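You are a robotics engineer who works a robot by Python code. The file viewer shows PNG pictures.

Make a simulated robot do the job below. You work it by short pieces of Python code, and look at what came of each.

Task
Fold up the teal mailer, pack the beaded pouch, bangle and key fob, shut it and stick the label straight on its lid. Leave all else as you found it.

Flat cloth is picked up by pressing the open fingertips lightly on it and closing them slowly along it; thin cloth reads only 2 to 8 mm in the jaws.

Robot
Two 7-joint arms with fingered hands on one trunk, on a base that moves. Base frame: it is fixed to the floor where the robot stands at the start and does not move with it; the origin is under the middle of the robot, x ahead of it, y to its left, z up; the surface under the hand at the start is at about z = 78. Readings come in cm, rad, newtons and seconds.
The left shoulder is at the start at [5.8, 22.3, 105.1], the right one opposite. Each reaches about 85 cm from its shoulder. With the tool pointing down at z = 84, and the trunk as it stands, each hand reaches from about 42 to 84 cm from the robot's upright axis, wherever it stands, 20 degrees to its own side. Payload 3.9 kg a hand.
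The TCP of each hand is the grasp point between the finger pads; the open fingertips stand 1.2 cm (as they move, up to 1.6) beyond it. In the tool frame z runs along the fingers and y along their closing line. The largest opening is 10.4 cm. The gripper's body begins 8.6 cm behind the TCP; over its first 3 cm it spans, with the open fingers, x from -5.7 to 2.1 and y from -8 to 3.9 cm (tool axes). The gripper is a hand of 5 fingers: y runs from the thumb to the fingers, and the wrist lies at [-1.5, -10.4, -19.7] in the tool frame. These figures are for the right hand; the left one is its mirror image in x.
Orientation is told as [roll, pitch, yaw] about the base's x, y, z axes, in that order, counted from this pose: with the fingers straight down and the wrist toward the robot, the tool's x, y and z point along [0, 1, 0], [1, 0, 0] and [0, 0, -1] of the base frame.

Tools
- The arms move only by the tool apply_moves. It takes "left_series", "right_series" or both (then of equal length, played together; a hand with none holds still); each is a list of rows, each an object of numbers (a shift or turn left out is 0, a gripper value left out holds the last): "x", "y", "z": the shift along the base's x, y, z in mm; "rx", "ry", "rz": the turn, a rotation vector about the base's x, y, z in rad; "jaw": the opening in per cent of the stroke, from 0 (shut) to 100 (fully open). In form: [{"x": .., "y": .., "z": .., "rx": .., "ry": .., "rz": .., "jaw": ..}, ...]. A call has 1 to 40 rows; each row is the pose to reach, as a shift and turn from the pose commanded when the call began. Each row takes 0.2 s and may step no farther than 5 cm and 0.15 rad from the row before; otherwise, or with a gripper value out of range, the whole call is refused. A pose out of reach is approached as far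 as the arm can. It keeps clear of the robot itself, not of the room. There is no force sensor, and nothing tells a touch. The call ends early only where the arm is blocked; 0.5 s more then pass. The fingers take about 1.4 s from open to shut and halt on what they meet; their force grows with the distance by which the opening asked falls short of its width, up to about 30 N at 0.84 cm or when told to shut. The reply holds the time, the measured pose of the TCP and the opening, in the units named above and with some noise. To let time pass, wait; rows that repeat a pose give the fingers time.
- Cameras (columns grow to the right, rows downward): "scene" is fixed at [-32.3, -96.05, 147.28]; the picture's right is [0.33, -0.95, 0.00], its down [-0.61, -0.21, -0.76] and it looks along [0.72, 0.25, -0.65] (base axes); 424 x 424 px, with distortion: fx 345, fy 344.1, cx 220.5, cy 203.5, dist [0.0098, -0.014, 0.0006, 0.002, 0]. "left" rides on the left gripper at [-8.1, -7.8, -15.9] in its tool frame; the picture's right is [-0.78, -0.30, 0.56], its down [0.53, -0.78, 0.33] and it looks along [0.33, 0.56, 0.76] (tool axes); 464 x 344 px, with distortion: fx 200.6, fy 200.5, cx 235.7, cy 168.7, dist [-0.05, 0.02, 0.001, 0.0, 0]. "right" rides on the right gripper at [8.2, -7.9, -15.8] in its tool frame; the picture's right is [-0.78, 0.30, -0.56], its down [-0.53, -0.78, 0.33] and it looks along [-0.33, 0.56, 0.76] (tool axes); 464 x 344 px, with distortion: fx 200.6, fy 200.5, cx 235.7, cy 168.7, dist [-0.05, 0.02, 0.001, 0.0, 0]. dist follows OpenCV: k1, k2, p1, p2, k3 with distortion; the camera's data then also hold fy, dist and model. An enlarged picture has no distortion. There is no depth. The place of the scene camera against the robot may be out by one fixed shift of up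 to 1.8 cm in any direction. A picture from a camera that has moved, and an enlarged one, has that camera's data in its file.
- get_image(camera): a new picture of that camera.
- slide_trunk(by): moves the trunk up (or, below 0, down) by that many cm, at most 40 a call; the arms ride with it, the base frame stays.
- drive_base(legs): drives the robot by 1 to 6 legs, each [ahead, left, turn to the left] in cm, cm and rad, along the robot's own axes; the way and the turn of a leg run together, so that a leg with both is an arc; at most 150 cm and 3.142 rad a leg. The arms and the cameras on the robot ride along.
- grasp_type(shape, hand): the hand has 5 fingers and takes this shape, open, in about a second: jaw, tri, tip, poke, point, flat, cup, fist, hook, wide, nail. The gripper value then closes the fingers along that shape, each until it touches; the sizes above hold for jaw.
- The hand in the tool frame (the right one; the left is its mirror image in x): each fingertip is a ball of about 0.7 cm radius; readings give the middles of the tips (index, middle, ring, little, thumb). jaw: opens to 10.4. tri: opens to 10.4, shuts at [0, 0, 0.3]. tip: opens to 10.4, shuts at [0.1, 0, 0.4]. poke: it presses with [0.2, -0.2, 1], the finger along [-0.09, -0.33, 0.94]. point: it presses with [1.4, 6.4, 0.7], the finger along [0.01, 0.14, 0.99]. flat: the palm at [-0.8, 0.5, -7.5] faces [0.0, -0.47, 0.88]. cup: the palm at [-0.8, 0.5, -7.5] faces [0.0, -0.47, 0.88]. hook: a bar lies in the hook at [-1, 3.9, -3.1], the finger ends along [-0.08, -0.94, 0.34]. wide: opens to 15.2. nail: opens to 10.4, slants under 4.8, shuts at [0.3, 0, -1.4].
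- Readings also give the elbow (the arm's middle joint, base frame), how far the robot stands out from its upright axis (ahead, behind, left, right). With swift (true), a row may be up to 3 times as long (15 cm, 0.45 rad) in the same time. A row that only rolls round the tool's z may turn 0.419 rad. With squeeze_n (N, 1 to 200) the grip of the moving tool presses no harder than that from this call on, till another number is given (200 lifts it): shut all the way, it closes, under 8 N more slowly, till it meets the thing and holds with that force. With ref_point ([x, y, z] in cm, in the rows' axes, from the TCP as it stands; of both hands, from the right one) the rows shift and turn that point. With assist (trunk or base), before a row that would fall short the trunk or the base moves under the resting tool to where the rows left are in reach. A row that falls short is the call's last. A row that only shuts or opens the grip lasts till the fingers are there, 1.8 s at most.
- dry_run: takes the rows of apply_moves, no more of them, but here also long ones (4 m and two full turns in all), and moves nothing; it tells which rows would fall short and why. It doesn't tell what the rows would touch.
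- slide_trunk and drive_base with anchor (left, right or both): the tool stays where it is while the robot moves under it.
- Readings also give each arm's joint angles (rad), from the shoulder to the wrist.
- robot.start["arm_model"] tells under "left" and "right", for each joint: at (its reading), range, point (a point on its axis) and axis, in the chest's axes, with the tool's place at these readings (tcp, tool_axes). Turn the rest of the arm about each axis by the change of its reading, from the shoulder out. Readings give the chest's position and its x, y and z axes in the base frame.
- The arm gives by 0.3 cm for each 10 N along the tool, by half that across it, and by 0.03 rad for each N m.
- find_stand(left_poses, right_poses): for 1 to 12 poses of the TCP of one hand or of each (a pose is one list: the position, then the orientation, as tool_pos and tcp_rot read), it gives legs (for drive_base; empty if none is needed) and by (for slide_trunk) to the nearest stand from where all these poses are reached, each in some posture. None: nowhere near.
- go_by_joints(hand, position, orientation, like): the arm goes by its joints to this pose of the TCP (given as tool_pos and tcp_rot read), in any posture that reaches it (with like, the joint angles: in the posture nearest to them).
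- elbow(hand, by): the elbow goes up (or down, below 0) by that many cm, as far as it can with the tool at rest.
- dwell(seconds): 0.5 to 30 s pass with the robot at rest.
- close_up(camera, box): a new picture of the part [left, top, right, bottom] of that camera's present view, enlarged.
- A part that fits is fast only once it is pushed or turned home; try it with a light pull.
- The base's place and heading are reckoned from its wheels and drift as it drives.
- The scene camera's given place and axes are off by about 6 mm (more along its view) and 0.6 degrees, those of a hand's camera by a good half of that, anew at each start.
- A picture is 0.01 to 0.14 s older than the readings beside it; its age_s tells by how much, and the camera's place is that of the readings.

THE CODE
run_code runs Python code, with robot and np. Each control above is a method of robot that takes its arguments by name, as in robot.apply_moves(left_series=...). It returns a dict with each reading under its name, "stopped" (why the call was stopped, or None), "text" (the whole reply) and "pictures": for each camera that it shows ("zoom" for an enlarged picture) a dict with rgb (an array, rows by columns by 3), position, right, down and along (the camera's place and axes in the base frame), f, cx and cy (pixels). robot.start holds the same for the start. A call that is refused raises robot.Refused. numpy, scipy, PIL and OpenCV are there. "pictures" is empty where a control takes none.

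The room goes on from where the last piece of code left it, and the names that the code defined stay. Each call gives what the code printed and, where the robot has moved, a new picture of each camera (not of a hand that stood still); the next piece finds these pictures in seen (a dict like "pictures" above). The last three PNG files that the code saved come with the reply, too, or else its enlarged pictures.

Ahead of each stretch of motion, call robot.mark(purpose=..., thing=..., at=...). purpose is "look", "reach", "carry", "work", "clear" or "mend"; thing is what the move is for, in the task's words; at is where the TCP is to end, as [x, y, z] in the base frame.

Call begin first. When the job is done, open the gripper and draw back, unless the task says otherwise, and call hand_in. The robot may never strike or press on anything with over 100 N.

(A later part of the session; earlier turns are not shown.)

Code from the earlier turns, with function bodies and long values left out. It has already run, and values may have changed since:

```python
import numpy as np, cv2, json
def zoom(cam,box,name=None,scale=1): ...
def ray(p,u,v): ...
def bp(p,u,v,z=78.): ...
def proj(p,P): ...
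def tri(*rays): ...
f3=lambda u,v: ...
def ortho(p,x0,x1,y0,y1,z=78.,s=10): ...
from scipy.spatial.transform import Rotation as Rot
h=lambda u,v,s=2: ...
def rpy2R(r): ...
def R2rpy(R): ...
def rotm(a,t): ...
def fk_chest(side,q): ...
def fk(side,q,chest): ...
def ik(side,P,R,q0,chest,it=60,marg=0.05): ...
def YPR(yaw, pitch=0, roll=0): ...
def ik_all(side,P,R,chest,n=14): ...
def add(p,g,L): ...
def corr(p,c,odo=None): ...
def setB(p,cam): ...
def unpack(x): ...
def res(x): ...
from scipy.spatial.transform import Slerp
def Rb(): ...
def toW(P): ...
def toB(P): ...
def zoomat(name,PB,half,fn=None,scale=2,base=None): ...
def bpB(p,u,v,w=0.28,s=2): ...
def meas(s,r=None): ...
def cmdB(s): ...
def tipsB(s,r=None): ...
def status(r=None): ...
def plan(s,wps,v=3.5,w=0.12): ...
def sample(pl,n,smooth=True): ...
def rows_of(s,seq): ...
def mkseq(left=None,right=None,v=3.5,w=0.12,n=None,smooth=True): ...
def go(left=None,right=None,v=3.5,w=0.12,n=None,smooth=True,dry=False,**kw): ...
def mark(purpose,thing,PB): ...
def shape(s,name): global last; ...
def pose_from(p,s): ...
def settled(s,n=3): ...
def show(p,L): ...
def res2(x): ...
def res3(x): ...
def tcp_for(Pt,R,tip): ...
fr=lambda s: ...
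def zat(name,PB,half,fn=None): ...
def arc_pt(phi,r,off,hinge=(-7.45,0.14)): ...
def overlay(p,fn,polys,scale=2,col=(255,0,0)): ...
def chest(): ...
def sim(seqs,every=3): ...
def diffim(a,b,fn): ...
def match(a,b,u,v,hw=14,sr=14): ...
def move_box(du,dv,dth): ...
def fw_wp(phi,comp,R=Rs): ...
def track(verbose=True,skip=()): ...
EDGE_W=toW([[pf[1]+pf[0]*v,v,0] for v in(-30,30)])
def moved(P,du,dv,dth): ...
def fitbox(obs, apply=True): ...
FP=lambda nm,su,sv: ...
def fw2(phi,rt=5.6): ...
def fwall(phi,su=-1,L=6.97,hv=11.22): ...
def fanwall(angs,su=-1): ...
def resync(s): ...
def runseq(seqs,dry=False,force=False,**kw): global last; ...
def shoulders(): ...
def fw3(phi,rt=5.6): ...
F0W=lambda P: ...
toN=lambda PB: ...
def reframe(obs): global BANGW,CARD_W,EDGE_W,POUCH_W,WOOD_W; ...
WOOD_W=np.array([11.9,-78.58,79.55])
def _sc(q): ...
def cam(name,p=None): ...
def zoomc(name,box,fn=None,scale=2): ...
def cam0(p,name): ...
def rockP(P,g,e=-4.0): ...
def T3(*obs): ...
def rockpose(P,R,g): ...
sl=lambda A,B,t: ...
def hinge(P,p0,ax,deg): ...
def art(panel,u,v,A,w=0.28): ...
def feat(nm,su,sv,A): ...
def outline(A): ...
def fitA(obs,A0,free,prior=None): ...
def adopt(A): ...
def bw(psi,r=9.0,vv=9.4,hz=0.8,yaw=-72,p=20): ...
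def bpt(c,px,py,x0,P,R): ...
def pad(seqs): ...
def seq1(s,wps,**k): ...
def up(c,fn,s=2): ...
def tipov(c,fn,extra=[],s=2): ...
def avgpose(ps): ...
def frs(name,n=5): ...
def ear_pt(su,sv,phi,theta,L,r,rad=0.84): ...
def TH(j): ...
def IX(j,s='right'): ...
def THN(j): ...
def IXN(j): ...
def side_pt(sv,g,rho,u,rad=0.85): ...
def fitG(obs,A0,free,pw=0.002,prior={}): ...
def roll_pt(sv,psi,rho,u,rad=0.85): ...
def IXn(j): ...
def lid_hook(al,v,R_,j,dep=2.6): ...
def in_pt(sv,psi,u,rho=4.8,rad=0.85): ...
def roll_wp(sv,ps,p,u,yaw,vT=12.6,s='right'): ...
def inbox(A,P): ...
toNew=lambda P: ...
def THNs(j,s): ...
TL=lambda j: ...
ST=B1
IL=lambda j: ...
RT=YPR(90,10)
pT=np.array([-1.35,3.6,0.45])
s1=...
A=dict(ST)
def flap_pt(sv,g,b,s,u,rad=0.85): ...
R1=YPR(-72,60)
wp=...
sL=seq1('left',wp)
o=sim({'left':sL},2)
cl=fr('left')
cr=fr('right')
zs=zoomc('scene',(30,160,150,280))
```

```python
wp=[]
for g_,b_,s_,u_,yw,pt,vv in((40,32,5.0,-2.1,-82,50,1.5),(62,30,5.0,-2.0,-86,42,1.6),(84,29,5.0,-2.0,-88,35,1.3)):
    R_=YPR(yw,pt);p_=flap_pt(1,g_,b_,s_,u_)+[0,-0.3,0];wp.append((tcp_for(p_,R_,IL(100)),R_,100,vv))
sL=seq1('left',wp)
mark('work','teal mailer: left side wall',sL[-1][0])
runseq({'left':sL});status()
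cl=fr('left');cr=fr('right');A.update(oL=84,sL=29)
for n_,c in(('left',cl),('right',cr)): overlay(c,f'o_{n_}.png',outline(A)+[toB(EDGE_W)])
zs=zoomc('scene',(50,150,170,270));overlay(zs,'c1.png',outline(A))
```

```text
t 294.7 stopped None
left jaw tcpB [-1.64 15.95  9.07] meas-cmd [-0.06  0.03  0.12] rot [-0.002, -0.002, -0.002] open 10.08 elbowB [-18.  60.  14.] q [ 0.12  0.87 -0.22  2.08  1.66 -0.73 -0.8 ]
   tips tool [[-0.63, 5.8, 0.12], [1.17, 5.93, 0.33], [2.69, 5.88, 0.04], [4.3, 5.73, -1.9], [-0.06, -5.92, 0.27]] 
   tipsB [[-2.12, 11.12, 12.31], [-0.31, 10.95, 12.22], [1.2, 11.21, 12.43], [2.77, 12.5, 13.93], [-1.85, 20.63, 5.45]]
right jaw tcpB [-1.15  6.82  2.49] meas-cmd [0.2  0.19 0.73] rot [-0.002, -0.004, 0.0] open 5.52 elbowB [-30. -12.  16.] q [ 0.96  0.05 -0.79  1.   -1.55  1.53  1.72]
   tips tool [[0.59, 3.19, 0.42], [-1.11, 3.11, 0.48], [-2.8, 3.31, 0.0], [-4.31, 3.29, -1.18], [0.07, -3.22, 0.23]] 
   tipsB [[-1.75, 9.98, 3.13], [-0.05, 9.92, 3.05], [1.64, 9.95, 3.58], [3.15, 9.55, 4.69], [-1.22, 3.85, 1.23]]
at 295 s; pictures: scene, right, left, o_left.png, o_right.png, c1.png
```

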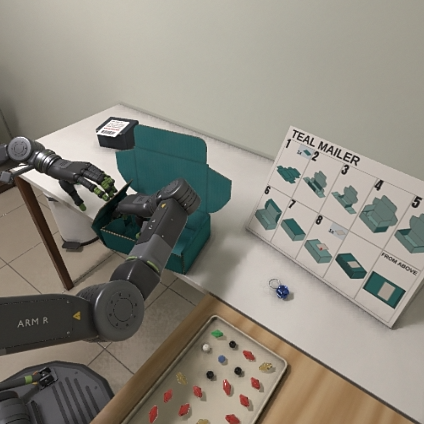

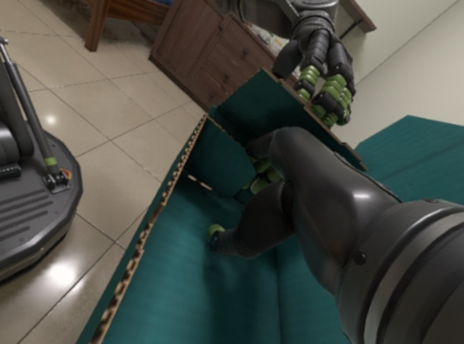

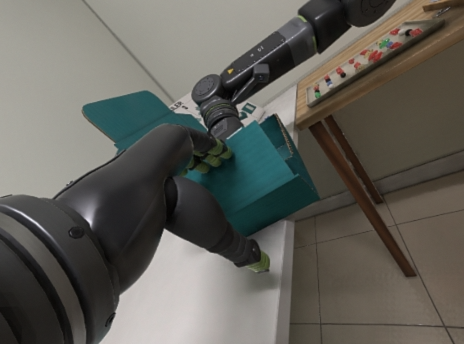

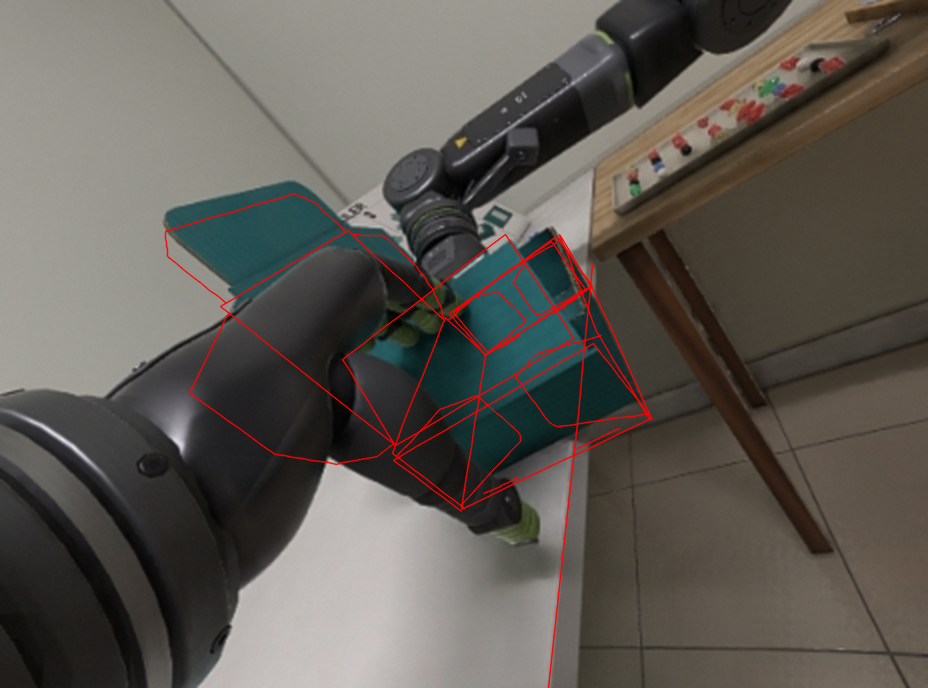

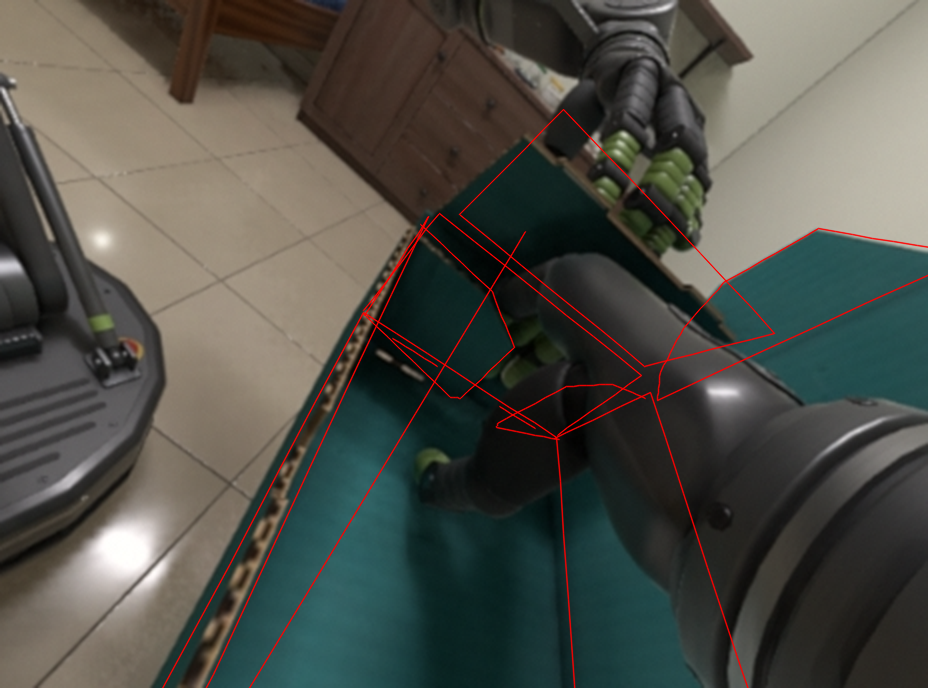

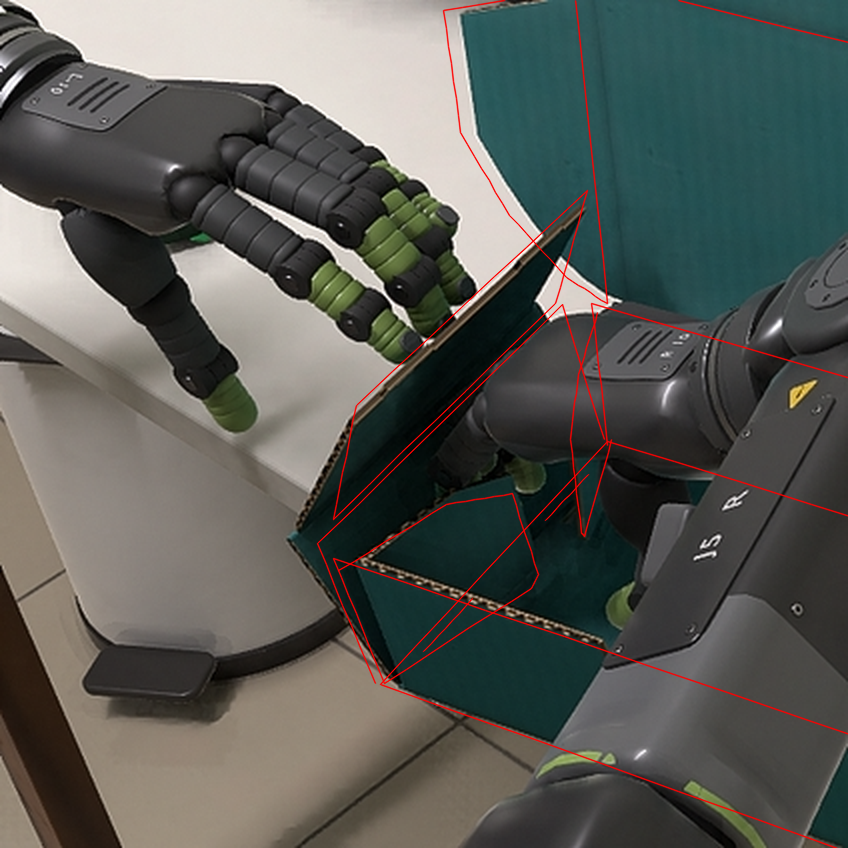

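```python
dv=-0.45
wp=[(tcp_for((-2.0,13.7+dv,9.9),YPR(-88,37),IL(70)),YPR(-88,37),70,1.4),(tcp_for((-2.0,14.7+dv,7.0),YPR(-88,38),IL(35)),YPR(-88,38),35,1.2),(tcp_for((-2.0,14.0+dv,5.7),YPR(-88,38),IL(20)),YPR(-88,38),20,0.8),(tcp_for((-2.0,12.6+dv,5.7),YPR(-88,38),IL(20)),YPR(-88,38),20,0.6)]
sL=seq1('left',wp);o=sim({'left':sL},4);assert max(x[2] for x in o['left'])<0.3
mark('work','teal mailer: left side wall',sL[-1][0])
runseq({'left':sL});status()
cl=fr('left');cr=fr('right');A.update(oL=88,sL=30,y=dv)
for n_,c in(('left',cl),('right',cr)): overlay(c,f'o_{n_}.png',outline(A)+[toB(EDGE_W)])
zs=zoomc('scene',(50,150,170,270));overlay(zs,'c1.png',outline(A))
```

```text
left 0 tcp [-1.6 16.3  8.7] elbow [-18.  61.  14.] wrist [-1. 36. 19.] q [ 0.1  0.9 -0.2  2.1  1.7 -0.7 -0.8] err 0.0
left 4 tcp [-1.5 16.5  5.8] elbow [-20.  60.  12.] wrist [-1. 37. 15.] q [ 0.   0.8 -0.2  2.   1.8 -0.7 -1. ] err 0.0
left 8 tcp [-1.5 14.   4.9] elbow [-19.  58.  11.] wrist [-1. 34. 14.] q [ 0.1  0.7 -0.3  2.   1.7 -0.7 -1. ] err 0.0
left 9 tcp [-1.5 13.8  4.9] elbow [-19.  58.  11.] wrist [-1. 34. 14.] q [ 0.1  0.7 -0.3  2.   1.7 -0.7 -1. ] err 0.0
t 297.3 stopped None
left jaw tcpB [-1.47 13.9   5.38] meas-cmd [-0.02  0.13  0.46] rot [-0.013, -0.004, 0.004] open 1.91 elbowB [-20.  58.  11.] q [ 0.09  0.74 -0.25  1.97  1.7  -0.71 -1.  ]
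   tips tool [[-0.61, 1.6, 0.45], [1.13, 1.41, 0.2], [2.68, 1.86, -0.02], [4.29, 2.02, -1.11], [-0.02, -1.59, 0.31]] 
   tipsB [[-2.02, 12.34, 6.03], [-0.3, 12.72, 6.11], [1.26, 12.56, 6.57], [2.84, 13.18, 7.53], [-1.53, 14.94, 4.15]]
right jaw tcpB [-1.06  6.38  2.42] meas-cmd [ 0.29 -0.26  0.66] rot [0.005, -0.007, -0.01] open 4.78 elbowB [-30. -12.  16.] q [ 0.96  0.05 -0.79  0.99 -1.55  1.53  1.71]
   tips tool [[0.59, 3.19, 0.42], [-1.11, 2.73, 0.29], [-2.8, 3.31, 0.0], [-4.32, 3.53, -1.22], [0.07, -3.12, 0.16]] 
   tipsB [[-1.63, 9.53, 3.08], [0.07, 9.04, 3.06], [1.76, 9.47, 3.54], [3.27, 9.26, 4.77], [-1.15, 3.49, 1.24]]
at 297 s; pictures: scene, right, left, o_left.png, o_right.png, c1.png
```

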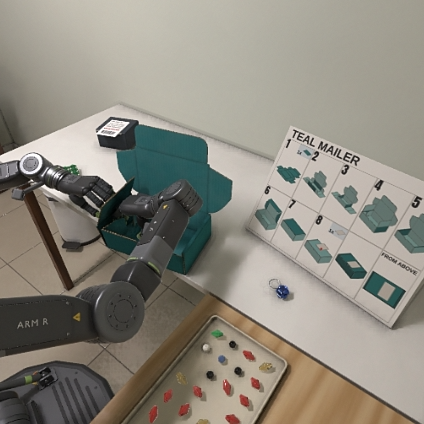

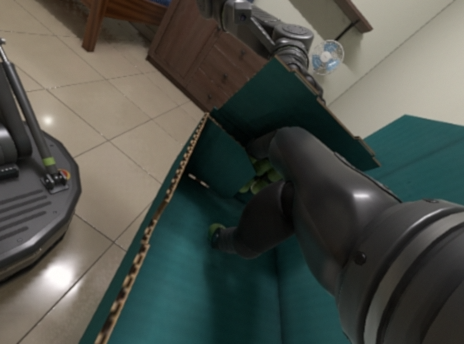

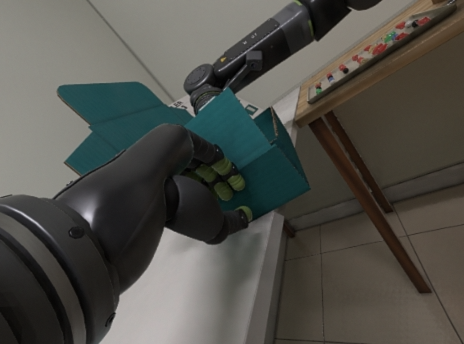

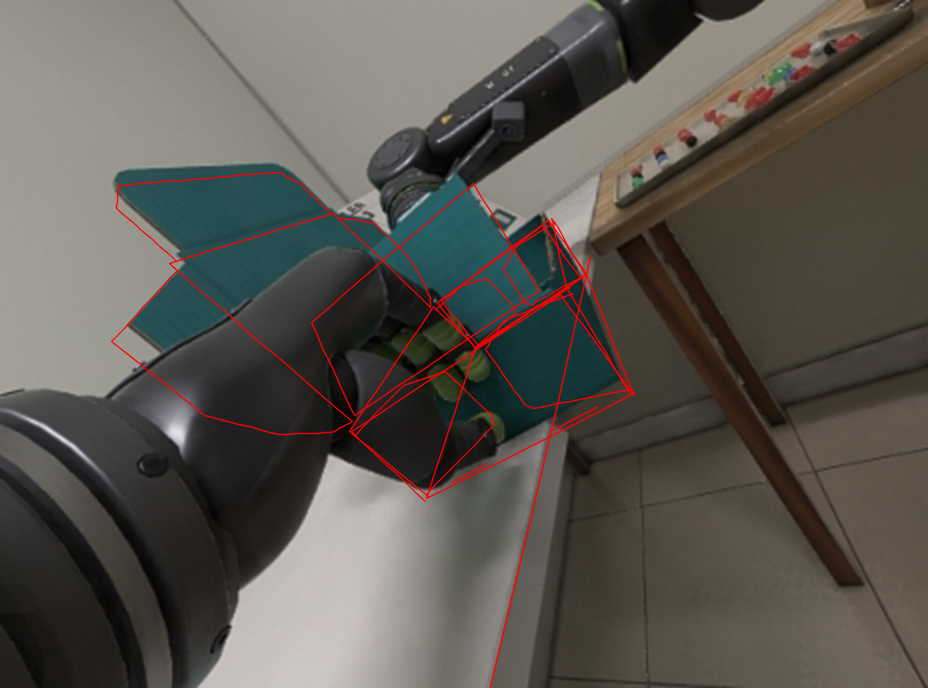

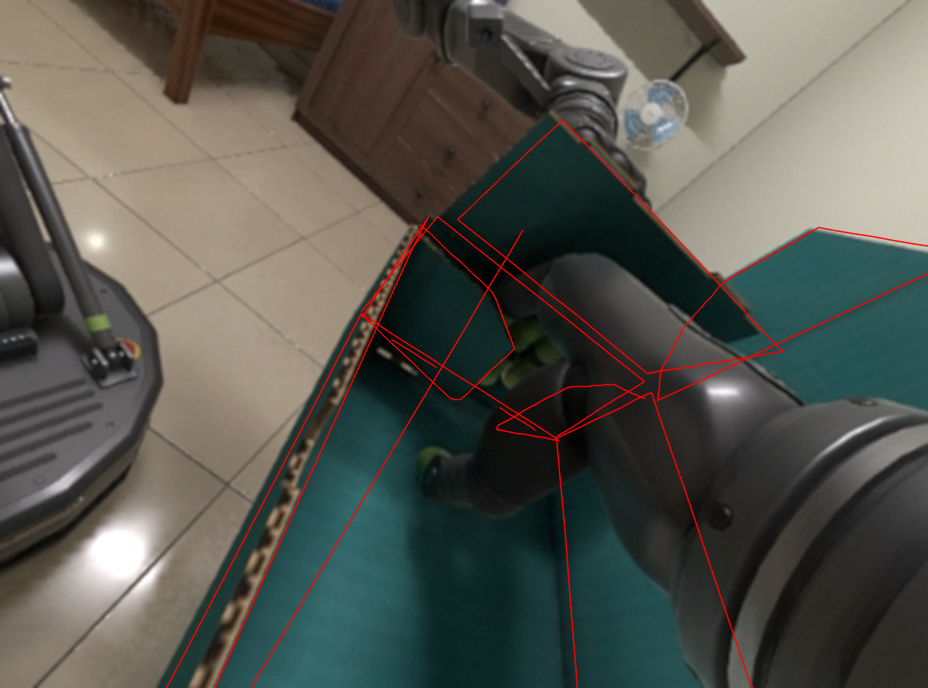

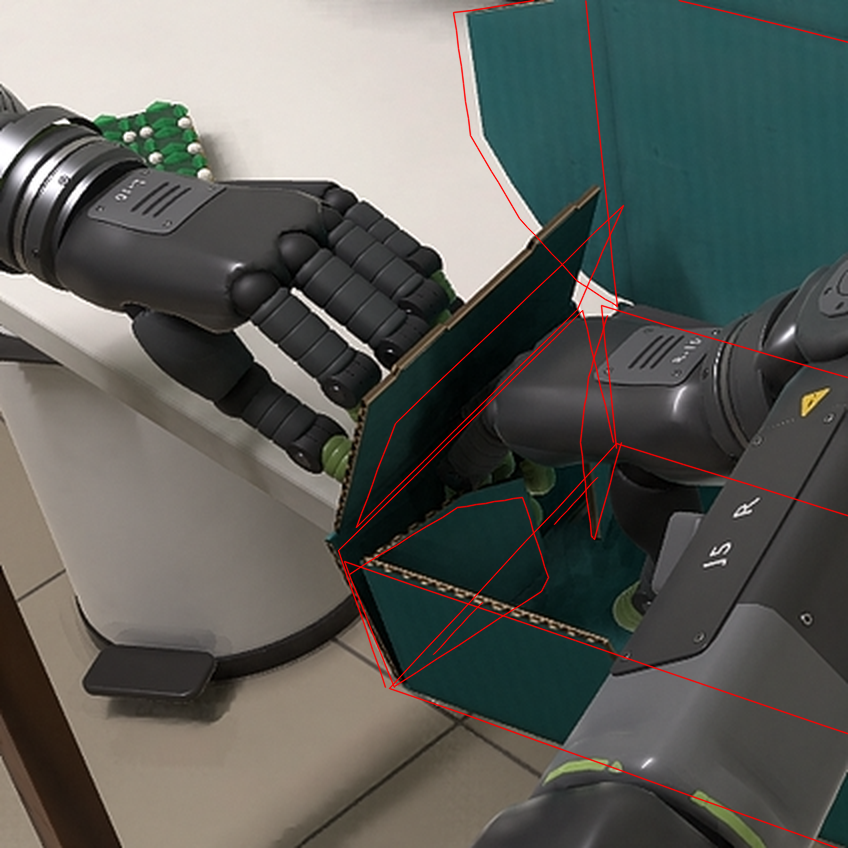

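```python
Pl,Rl0,jl=cmdB('left')
Rr=lambda j,p:(tcp_for(pT,YPR(90,p),TH(j)),YPR(90,p),j)
sR=[Rr(43,20),Rr(38,21),Rr(36,21),Rr(36,21),Rr(36,21),Rr(36,21),Rr(36,21),Rr(42,20),Rr(52,19),Rr(63,17.5),Rr(74,16),Rr(82,15),Rr(86,14.5)]
sL=[(Pl+[0,d,z_],Rl0,20) for d,z_ in((0,0),(-0.3,0),(-0.7,0),(-1.0,0),(-1.0,0),(0.2,0),(2.2,0),(4.5,0.2),(6.5,0.6),(8.0,1.2),(8.8,1.6),(9,1.8),(9,1.8))]
mark('work','teal mailer: left side wall',sL[3][0])
runseq({'left':sL,'right':sR});status()
cl=fr('left');cr=fr('right');A.update(oL=42,sL=35,feL=80,beL=80)
for n_,c in(('left',cl),('right',cr)): overlay(c,f'o_{n_}.png',outline(A)+[toB(EDGE_W)])
zs=zoomc('scene',(50,150,170,270));overlay(zs,'c1.png',outline(A))
```

```text
t 300.5 stopped None
left jaw tcpB [-1.6  22.74  6.79] meas-cmd [-0.14 -0.03  0.07] rot [0.0, 0.0, 0.001] open 2.12 elbowB [-23.  63.  15.] q [-0.18  0.86  0.06  2.02  1.95 -0.82 -1.17]
   tips tool [[-0.63, 1.78, 0.46], [1.12, 1.68, 0.38], [2.68, 1.86, -0.02], [4.29, 2.02, -1.11], [-0.03, -1.89, 0.34]] 
   tipsB [[-2.17, 21.03, 7.53], [-0.42, 21.22, 7.53], [1.13, 21.38, 7.95], [2.72, 21.98, 8.91], [-1.68, 24.02, 5.36]]
right jaw tcpB [-1.13  8.42  2.48] meas-cmd [ 0.22 -0.22  0.47] rot [-0.01, -0.001, -0.005] open 9.16 elbowB [-29. -12.  16.] q [ 0.97  0.04 -0.85  1.07 -1.62  1.5   1.82]
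   tips tool [[0.58, 4.49, 0.48], [-1.03, 4.84, 0.41], [-2.8, 5.23, 0.01], [-4.4, 5.26, -1.56], [-0.04, -6.0, 0.2]] 
   tipsB [[-1.69, 12.89, 3.1], [-0.08, 13.21, 3.25], [1.69, 13.48, 3.74], [3.29, 13.13, 5.27], [-1.12, 2.64, 0.85]]
at 301 s; pictures: scene, right, left, o_left.png, o_right.png, c1.png
```

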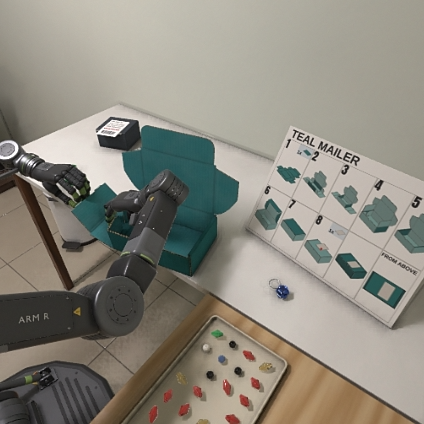

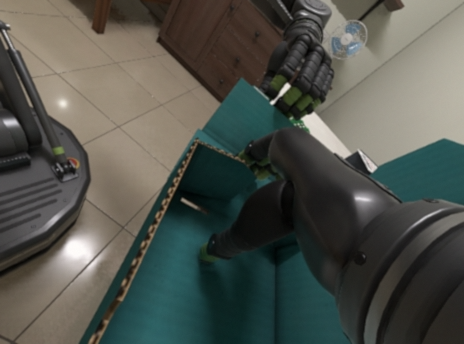

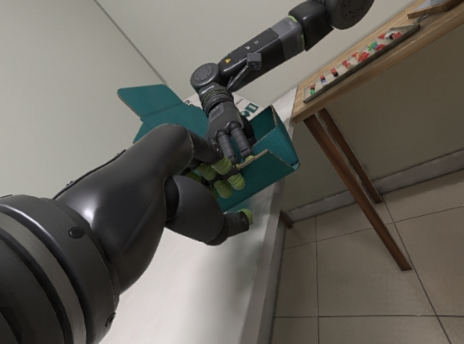

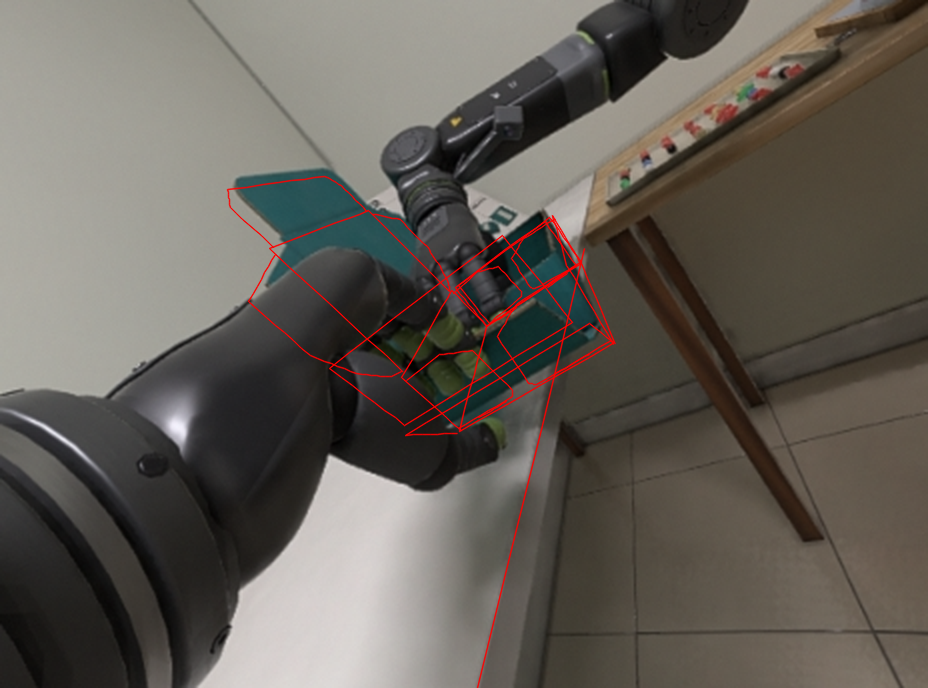

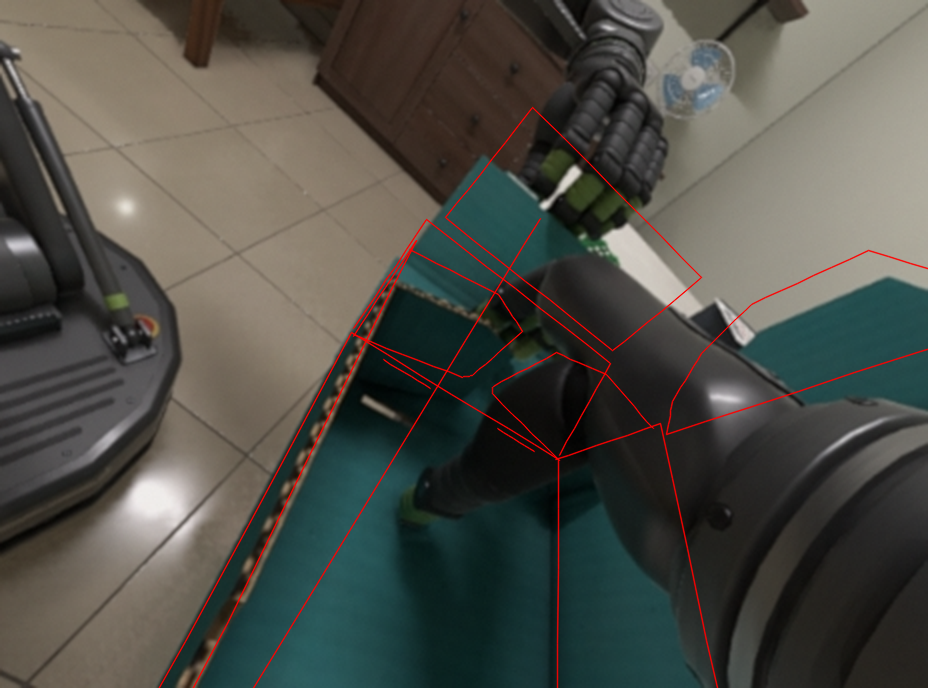

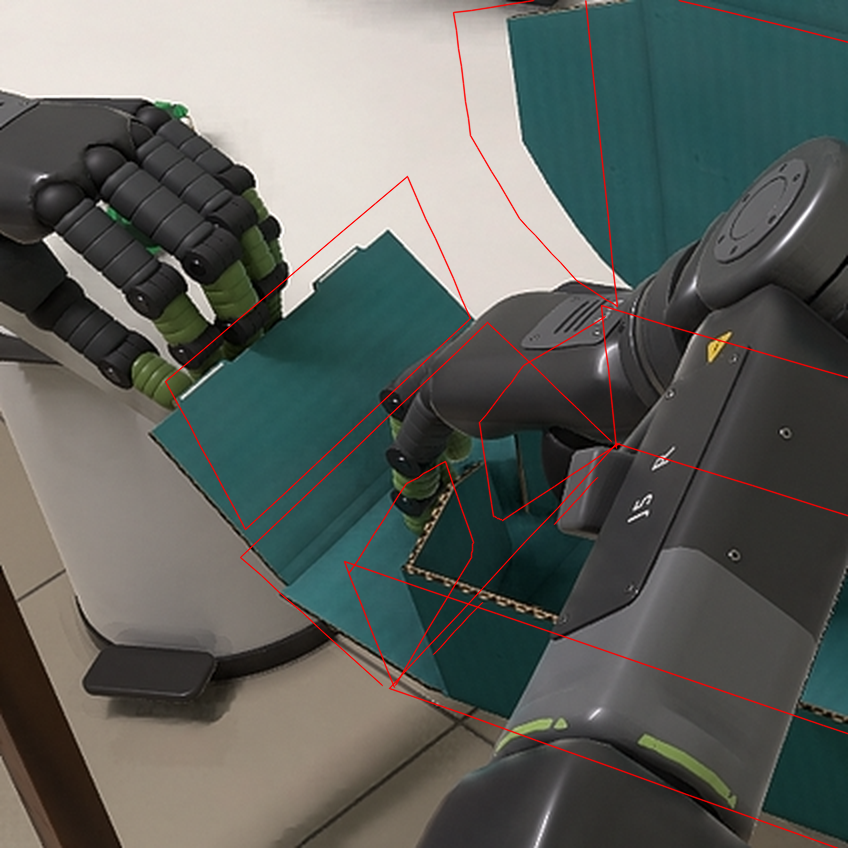

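```python
obS=[(zs,'inner',-6.76,26.09,.28,150,433),(zs,'outer',-7.48,18.6,.28,281,594),(zs,'front',-14.41,11.22,.14,404,569),(zs,'inner',6.76,26.09,.28,389,231),(zs,'dust',25.95,16.53,.28,508,18),(zs,'dust',20.72,16.55,.28,523,141),(zs,'base',-7.5,11.4,0,450,698)]
obR=[(cr,'front',-14.41,11.22,.14,397,284),(cr,'inner',-6.76,26.09,.28,483,155),(cr,'outer',-7.48,18.6,.28,397,258),(cr,'base',-5.41,10.86,.28,362,398),(cr,'base',-2.38,10.86,.28,412,424),(cr,'dust',25.95,16.53,.28,886,277),(cr,'front',-14.41,1.13,.14,243,600)]
A0=dict(A);A0.update(y=-2.5,oL=22)
B1=fitG(obS,A0,['x','y','yaw','oL','sL','front']);B2=fitG(obR,A0,['x','y','yaw','oL','sL','front'])
zr=zoomc('right',(170,130,330,290),'c1.png');z2=zoomc('scene',(95,190,150,245),'c2.png');z3=zoomc('left',(190,110,320,230),'c3.png')
```

```text
{'x': 0.64, 'y': -2.6, 'yaw': 0.27, 'oL': 21.13, 'sL': 29.46, 'front': 86.19} res [0.1  0.04 0.01 0.12 0.03 0.05 0.13]
{'x': -0.14, 'y': -2.92, 'yaw': 0.17, 'oL': 17.78, 'sL': 35.24, 'front': 88.57} res [0.28 0.05 0.16 0.11 0.22 0.54 0.11]
at 301 s; pictures: c1.png, c2.png, c3.png
```

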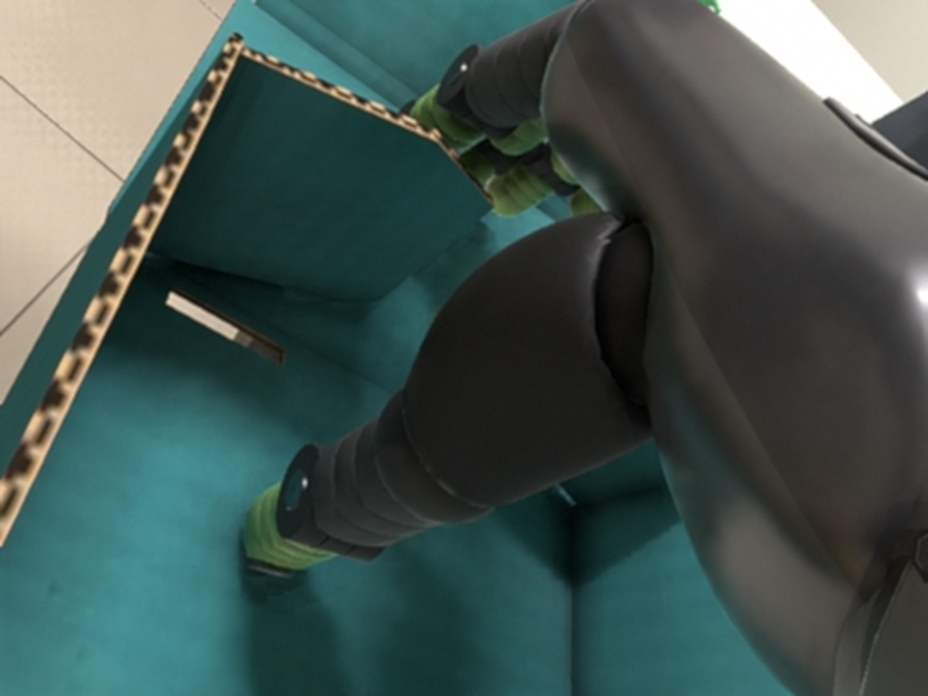

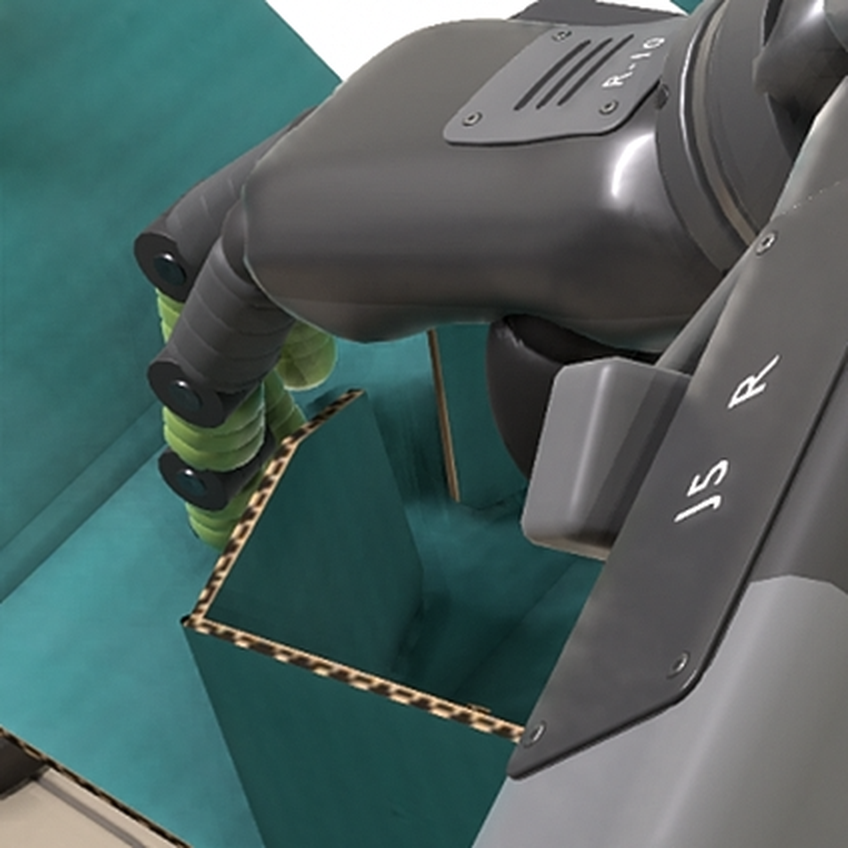

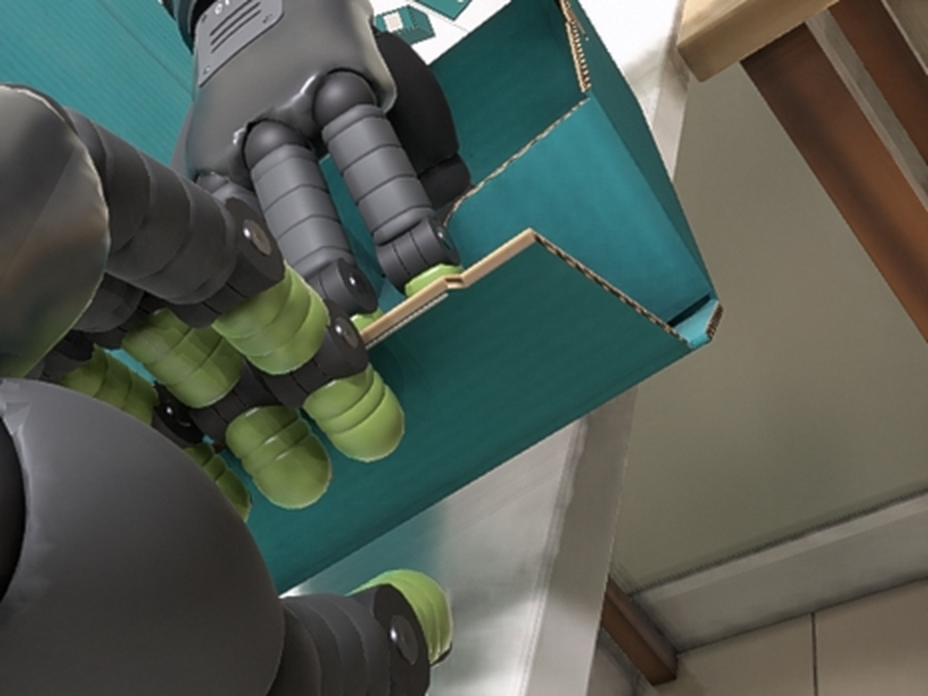

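```python
B2.update(x=0.1,y=-2.8,yaw=0.2,oL=22,sL=32,front=86,feL=73,beL=73);adopt(B2);ST=B2
P0,R0c,j0=cmdB('right');pT=P0+R0c@TH(j0);print(pT,tipsB('right').round(1))
pT=pT+[0,-0.5,-0.1]
js=list(np.linspace(86,27,11)[1:]);ps=np.linspace(14.5,22,11)[1:]
sR=[]
for i,(j,p_) in enumerate(zip(js,ps)):
    R_=YPR(90,p_);sR.append((tcp_for(pT,R_,TH(j)),R_,js[i-1] if i else 86))
sR+=[(sR[-1][0],sR[-1][1],27)]*2
mark('mend','teal mailer: hold left ears in',sR[-1][0])
runseq({'right':sR});status()
cl=fr('left');cr=fr('right');A=dict(ST);A.update(oL=30,feL=112,beL=115)
for n_,c in(('left',cl),('right',cr)): overlay(c,f'o_{n_}.png',outline(A)+[toB(EDGE_W)])
zs=zoomc('scene',(50,150,170,270));overlay(zs,'c1.png',outline(A))
```

```text
[-1.43  6.41  0.45] [[-1.7 15.7  3.1]
 [-0.1 16.   3.3]
 [ 1.6 16.3  3.7]
 [ 3.2 15.9  5.3]
 [-1.2  5.4  0.8]]
t 303.7 stopped None
left jaw tcpB [-1.56 25.54  6.74] meas-cmd [-0.09 -0.04  0.02] rot [0.0, 0.002, 0.002] open 2.12 elbowB [-23.  66.  14.] q [-0.18  0.86  0.06  2.02  1.95 -0.82 -1.17]
   tips tool [[-0.63, 1.78, 0.46], [1.12, 1.68, 0.38], [2.68, 1.86, -0.02], [4.29, 2.02, -1.11], [-0.03, -1.89, 0.34]] 
   tipsB [[-2.13, 23.83, 7.48], [-0.39, 24.02, 7.48], [1.17, 24.17, 7.9], [2.76, 24.77, 8.86], [-1.63, 26.82, 5.31]]
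right jaw tcpB [-1.22  7.7   1.4 ] meas-cmd [ 0.21 -0.15 -0.  ] rot [-0.002, 0.002, -0.001] open 2.18 elbowB [-30.  -9.  16.] q [ 0.97  0.06 -0.78  0.91 -1.5   1.56  1.63]
   tips tool [[0.62, 1.54, 0.18], [-1.11, 1.78, 0.18], [-2.75, 1.52, 0.03], [-4.21, 2.59, -1.39], [0.1, -0.62, 0.03]] 
   tipsB [[-1.84, 9.2, 1.81], [-0.11, 9.42, 1.9], [1.53, 9.12, 1.94], [3.0, 9.58, 3.65], [-1.32, 7.14, 1.15]]
at 305 s; pictures: scene, right, o_left.png, o_right.png, c1.png
```

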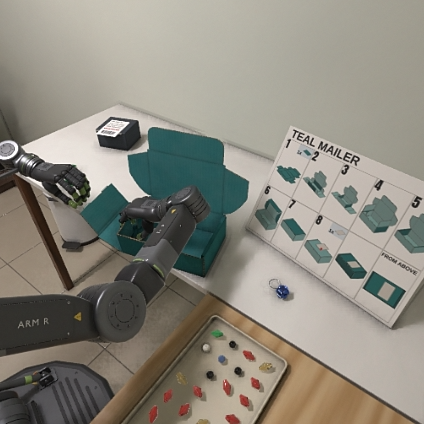

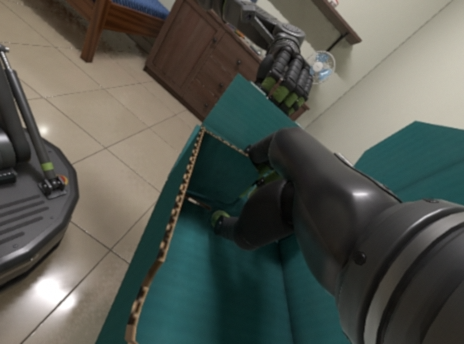

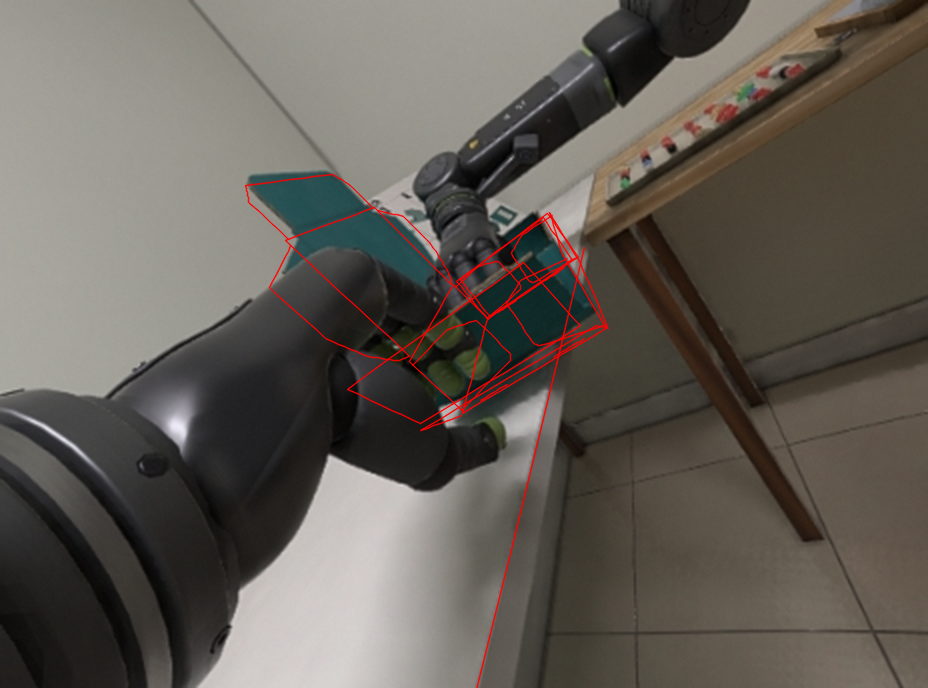

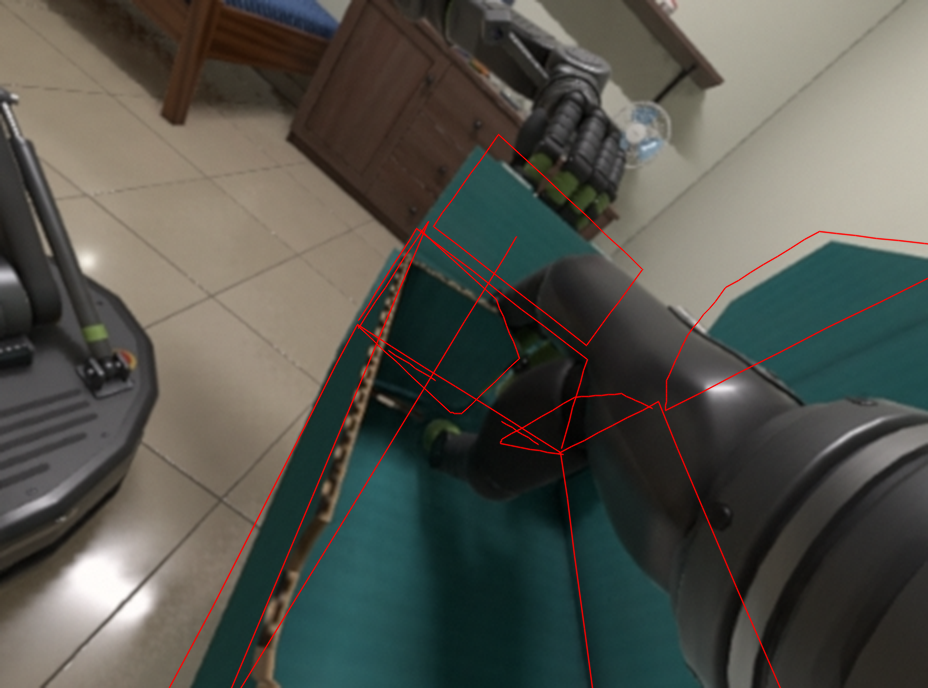

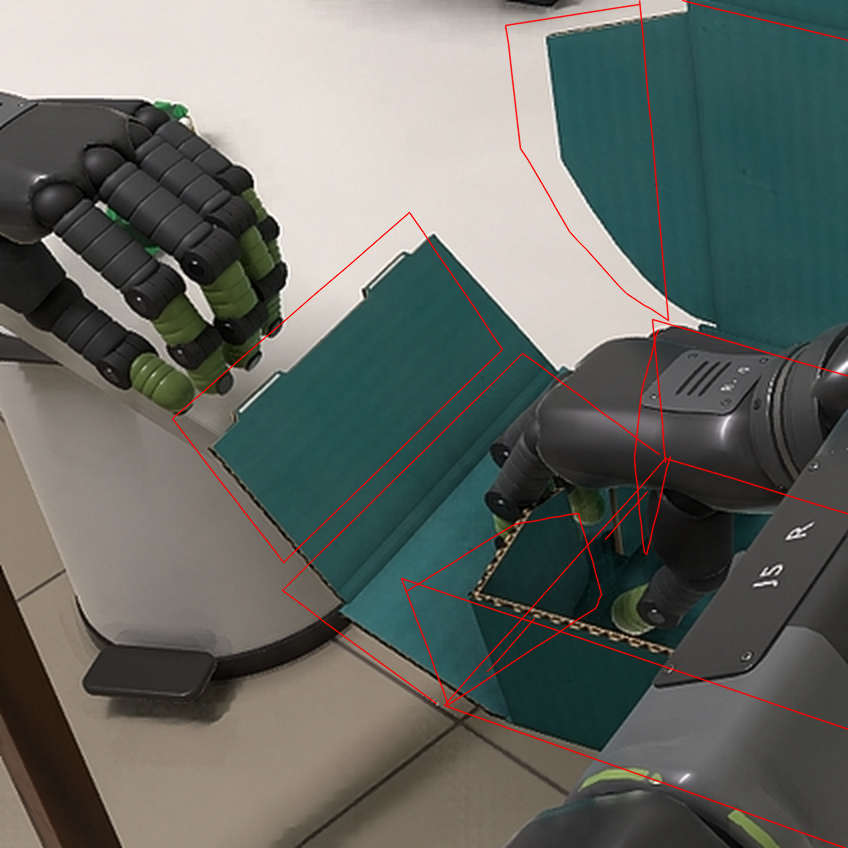

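```python
obS=[(zs,'inner',-6.76,26.09,.28,211,449),(zs,'outer',-7.48,18.6,.28,341,609),(zs,'front',-14.41,11.22,.14,474,595),(zs,'inner',6.76,26.09,.28,434,235),(zs,'dust',25.95,16.53,.28,547,36),(zs,'dust',20.72,16.55,.28,562,159),(zs,'base',-7.5,11.4,0,509,723),(zs,'back',14.41,11.22,.14,705,326)]
obR=[(cr,'front',-14.41,11.22,.14,406,258),(cr,'inner',-6.76,26.09,.28,475,148),(cr,'outer',-7.48,18.6,.28,395,247),(cr,'base',-5.41,10.86,.28,372,392),(cr,'dust',25.95,16.53,.28,831,241),(cr,'front',-14.41,1.13,.14,288,575)]
obL=[(cl,'inner',-6.76,26.09,.28,529,254),(cl,'outer',-7.48,18.6,0,593,320),(cl,'front',-14.41,-11.22,.14,541,213)]
A0=dict(ST);A0.update(y=-2.3,oL=24,yaw=-2)
B1=fitG(obS,A0,['x','y','yaw','oL','sL','front']);B2=fitG(obR,A0,['x','y','yaw','oL','sL','front'])
print([inbox(B2,t) for t in tipsB('right')],[inbox(B2,e) for e in toB(EDGE_W)],inbox(B2,toB(WOOD_W)))
```

```text
{'x': 0.86, 'y': -2.34, 'yaw': 2.75, 'oL': 29.13, 'sL': 24.83, 'front': 87.11} res [0.06 0.12 0.05 0.09 0.1  0.07 0.13 0.17]
{'x': 0.97, 'y': -2.96, 'yaw': 4.91, 'oL': 29.86, 'sL': 17.84, 'front': 84.07} res [0.17 0.19 0.07 0.3  0.59 0.48]
[array([-1.76, 12.36,  1.81]), array([-0.02, 12.43,  1.9 ]), array([ 1.59, 11.99,  1.94]), array([ 3.09, 12.32,  3.65]), array([-1.42, 10.26,  1.15])] [array([-10.68, -11.19,   0.  ]), array([ 7.96, 45.94,  0.  ])] [-12.5  -13.25   1.46]
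at 305 s; pictures: none, as the robot has not moved
```

```python
B1.update(x=0.7,y=-2.7,yaw=3.5,oL=29,sL=23,front=86);adopt(B1);ST=B1
P0,R0c,j0=cmdB('right');pI0=P0+R0c@IX(j0);print(pI0)
pT=np.array([-1.35,2.9,0.35]);RT=YPR(90,13)
s1=[(P0+[0,0,0.9],R0c,j0)]
Pe=tcp_for(pT+[0,0,1.5],RT,TH(96));pI1=Pe+RT@IX(96);print(pI1)
js=np.linspace(j0,96,7)
for i,k in enumerate(np.linspace(0,1,7)[1:]):
    R_=Slerp([0,1],Rot.from_matrix([R0c,RT]))(k).as_matrix();pI=pI0+[0,0,0.9]+(pI1-pI0-[0,0,0.9])*np.array([k,k,min(1,1.6*k)])
    s1.append((tcp_for(pI,R_,IX(js[i+1])),R_,js[i]))
s1+=[(Pe,RT,96),(Pe-[0,0,0.8],RT,96),(Pe-[0,0,1.5],RT,96),(Pe-[0,0,1.5],RT,96)]
js=np.linspace(96,50,9)
for i,k in enumerate(np.linspace(0,1,9)[1:]):
    R_=YPR(90,13+7*k);s1.append((tcp_for(pT,R_,TH(js[i+1])),R_,(js[i]+js[i+1])/2))
s1+=[(s1[-1][0],s1[-1][1],50)]*2
o=sim({'right':s1},6);assert max(x[2] for x in o['right'])<0.3
mark('mend','teal mailer: hold left ears in',s1[-1][0])
runseq({'right':s1});status()
cl=fr('left');cr=fr('right');A=dict(ST);A.update(feL=115,beL=118)
for n_,c in(('left',cl),('right',cr)): overlay(c,f'o_{n_}.png',outline(A)+[toB(EDGE_W)])
zs=zoomc('scene',(70,160,190,280));overlay(zs,'c1.png',outline(A))
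```

```text
[-1.95 12.79  1.85]
[-1.95 14.12  4.32]
right 0 tcp [-1.5 10.7  2.3] elbow [-31.  -5.  16.] wrist [-1. -6. 17.] q [ 1.   0.1 -0.8  0.9 -1.5  1.6  1.6] err 0.0
right 6 tcp [-1.3  8.5  3.4] elbow [-30.  -6.  19.] wrist [ 0. -6. 20.] q [ 1.   0.1 -0.8  1.  -1.6  1.6  1.7] err 0.0
right 12 tcp [-1.3  7.9  1.9] elbow [-30.  -6.  18.] wrist [ 0. -7. 18.] q [ 1.   0.1 -0.8  0.9 -1.5  1.6  1.6] err 0.0
right 18 tcp [-1.3  6.   1.7] elbow [-30.  -6.  19.] wrist [  0. -11.  17.] q [ 1.1  0.1 -0.8  0.7 -1.5  1.7  1.5] err 0.0
right 20 tcp [-1.3  6.   1.7] elbow [-30.  -6.  19.] wrist [  0. -11.  17.] q [ 1.1  0.1 -0.8  0.7 -1.5  1.7  1.5] err 0.0
t 310.2 stopped None
left jaw tcpB [-0.56 28.09  6.7 ] meas-cmd [-0.12 -0.26 -0.02] rot [0.0, -0.0, 0.001] open 2.12 elbowB [-19.  70.  14.] q [-0.18  0.85  0.06  2.02  1.95 -0.82 -1.17]
   tips tool [[-0.63, 1.78, 0.46], [1.12, 1.68, 0.38], [2.68, 1.86, -0.02], [4.29, 2.02, -1.11], [-0.03, -1.89, 0.34]] 
   tipsB [[-1.24, 26.42, 7.44], [0.51, 26.5, 7.44], [2.08, 26.56, 7.86], [3.7, 27.06, 8.82], [-0.55, 29.37, 5.27]]
right jaw tcpB [-1.13  5.65  2.58] meas-cmd [ 0.22 -0.36  0.84] rot [-0.023, -0.003, -0.002] open 7.37 elbowB [-29.  -6.  19.] q [ 1.07  0.06 -0.76  0.75 -1.52  1.67  1.51]
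   tips tool [[0.58, 4.28, 0.5], [-1.16, 4.6, 0.38], [-2.76, 4.19, 0.02], [-4.35, 4.58, -1.29], [0.06, -3.69, 0.4]] 
   tipsB [[-1.7, 9.87, 3.48], [0.04, 10.13, 3.7], [1.64, 9.62, 3.92], [3.22, 9.57, 5.29], [-1.19, 2.28, 1.02]]
at 312 s; pictures: scene, right, o_left.png, o_right.png, c1.png
```

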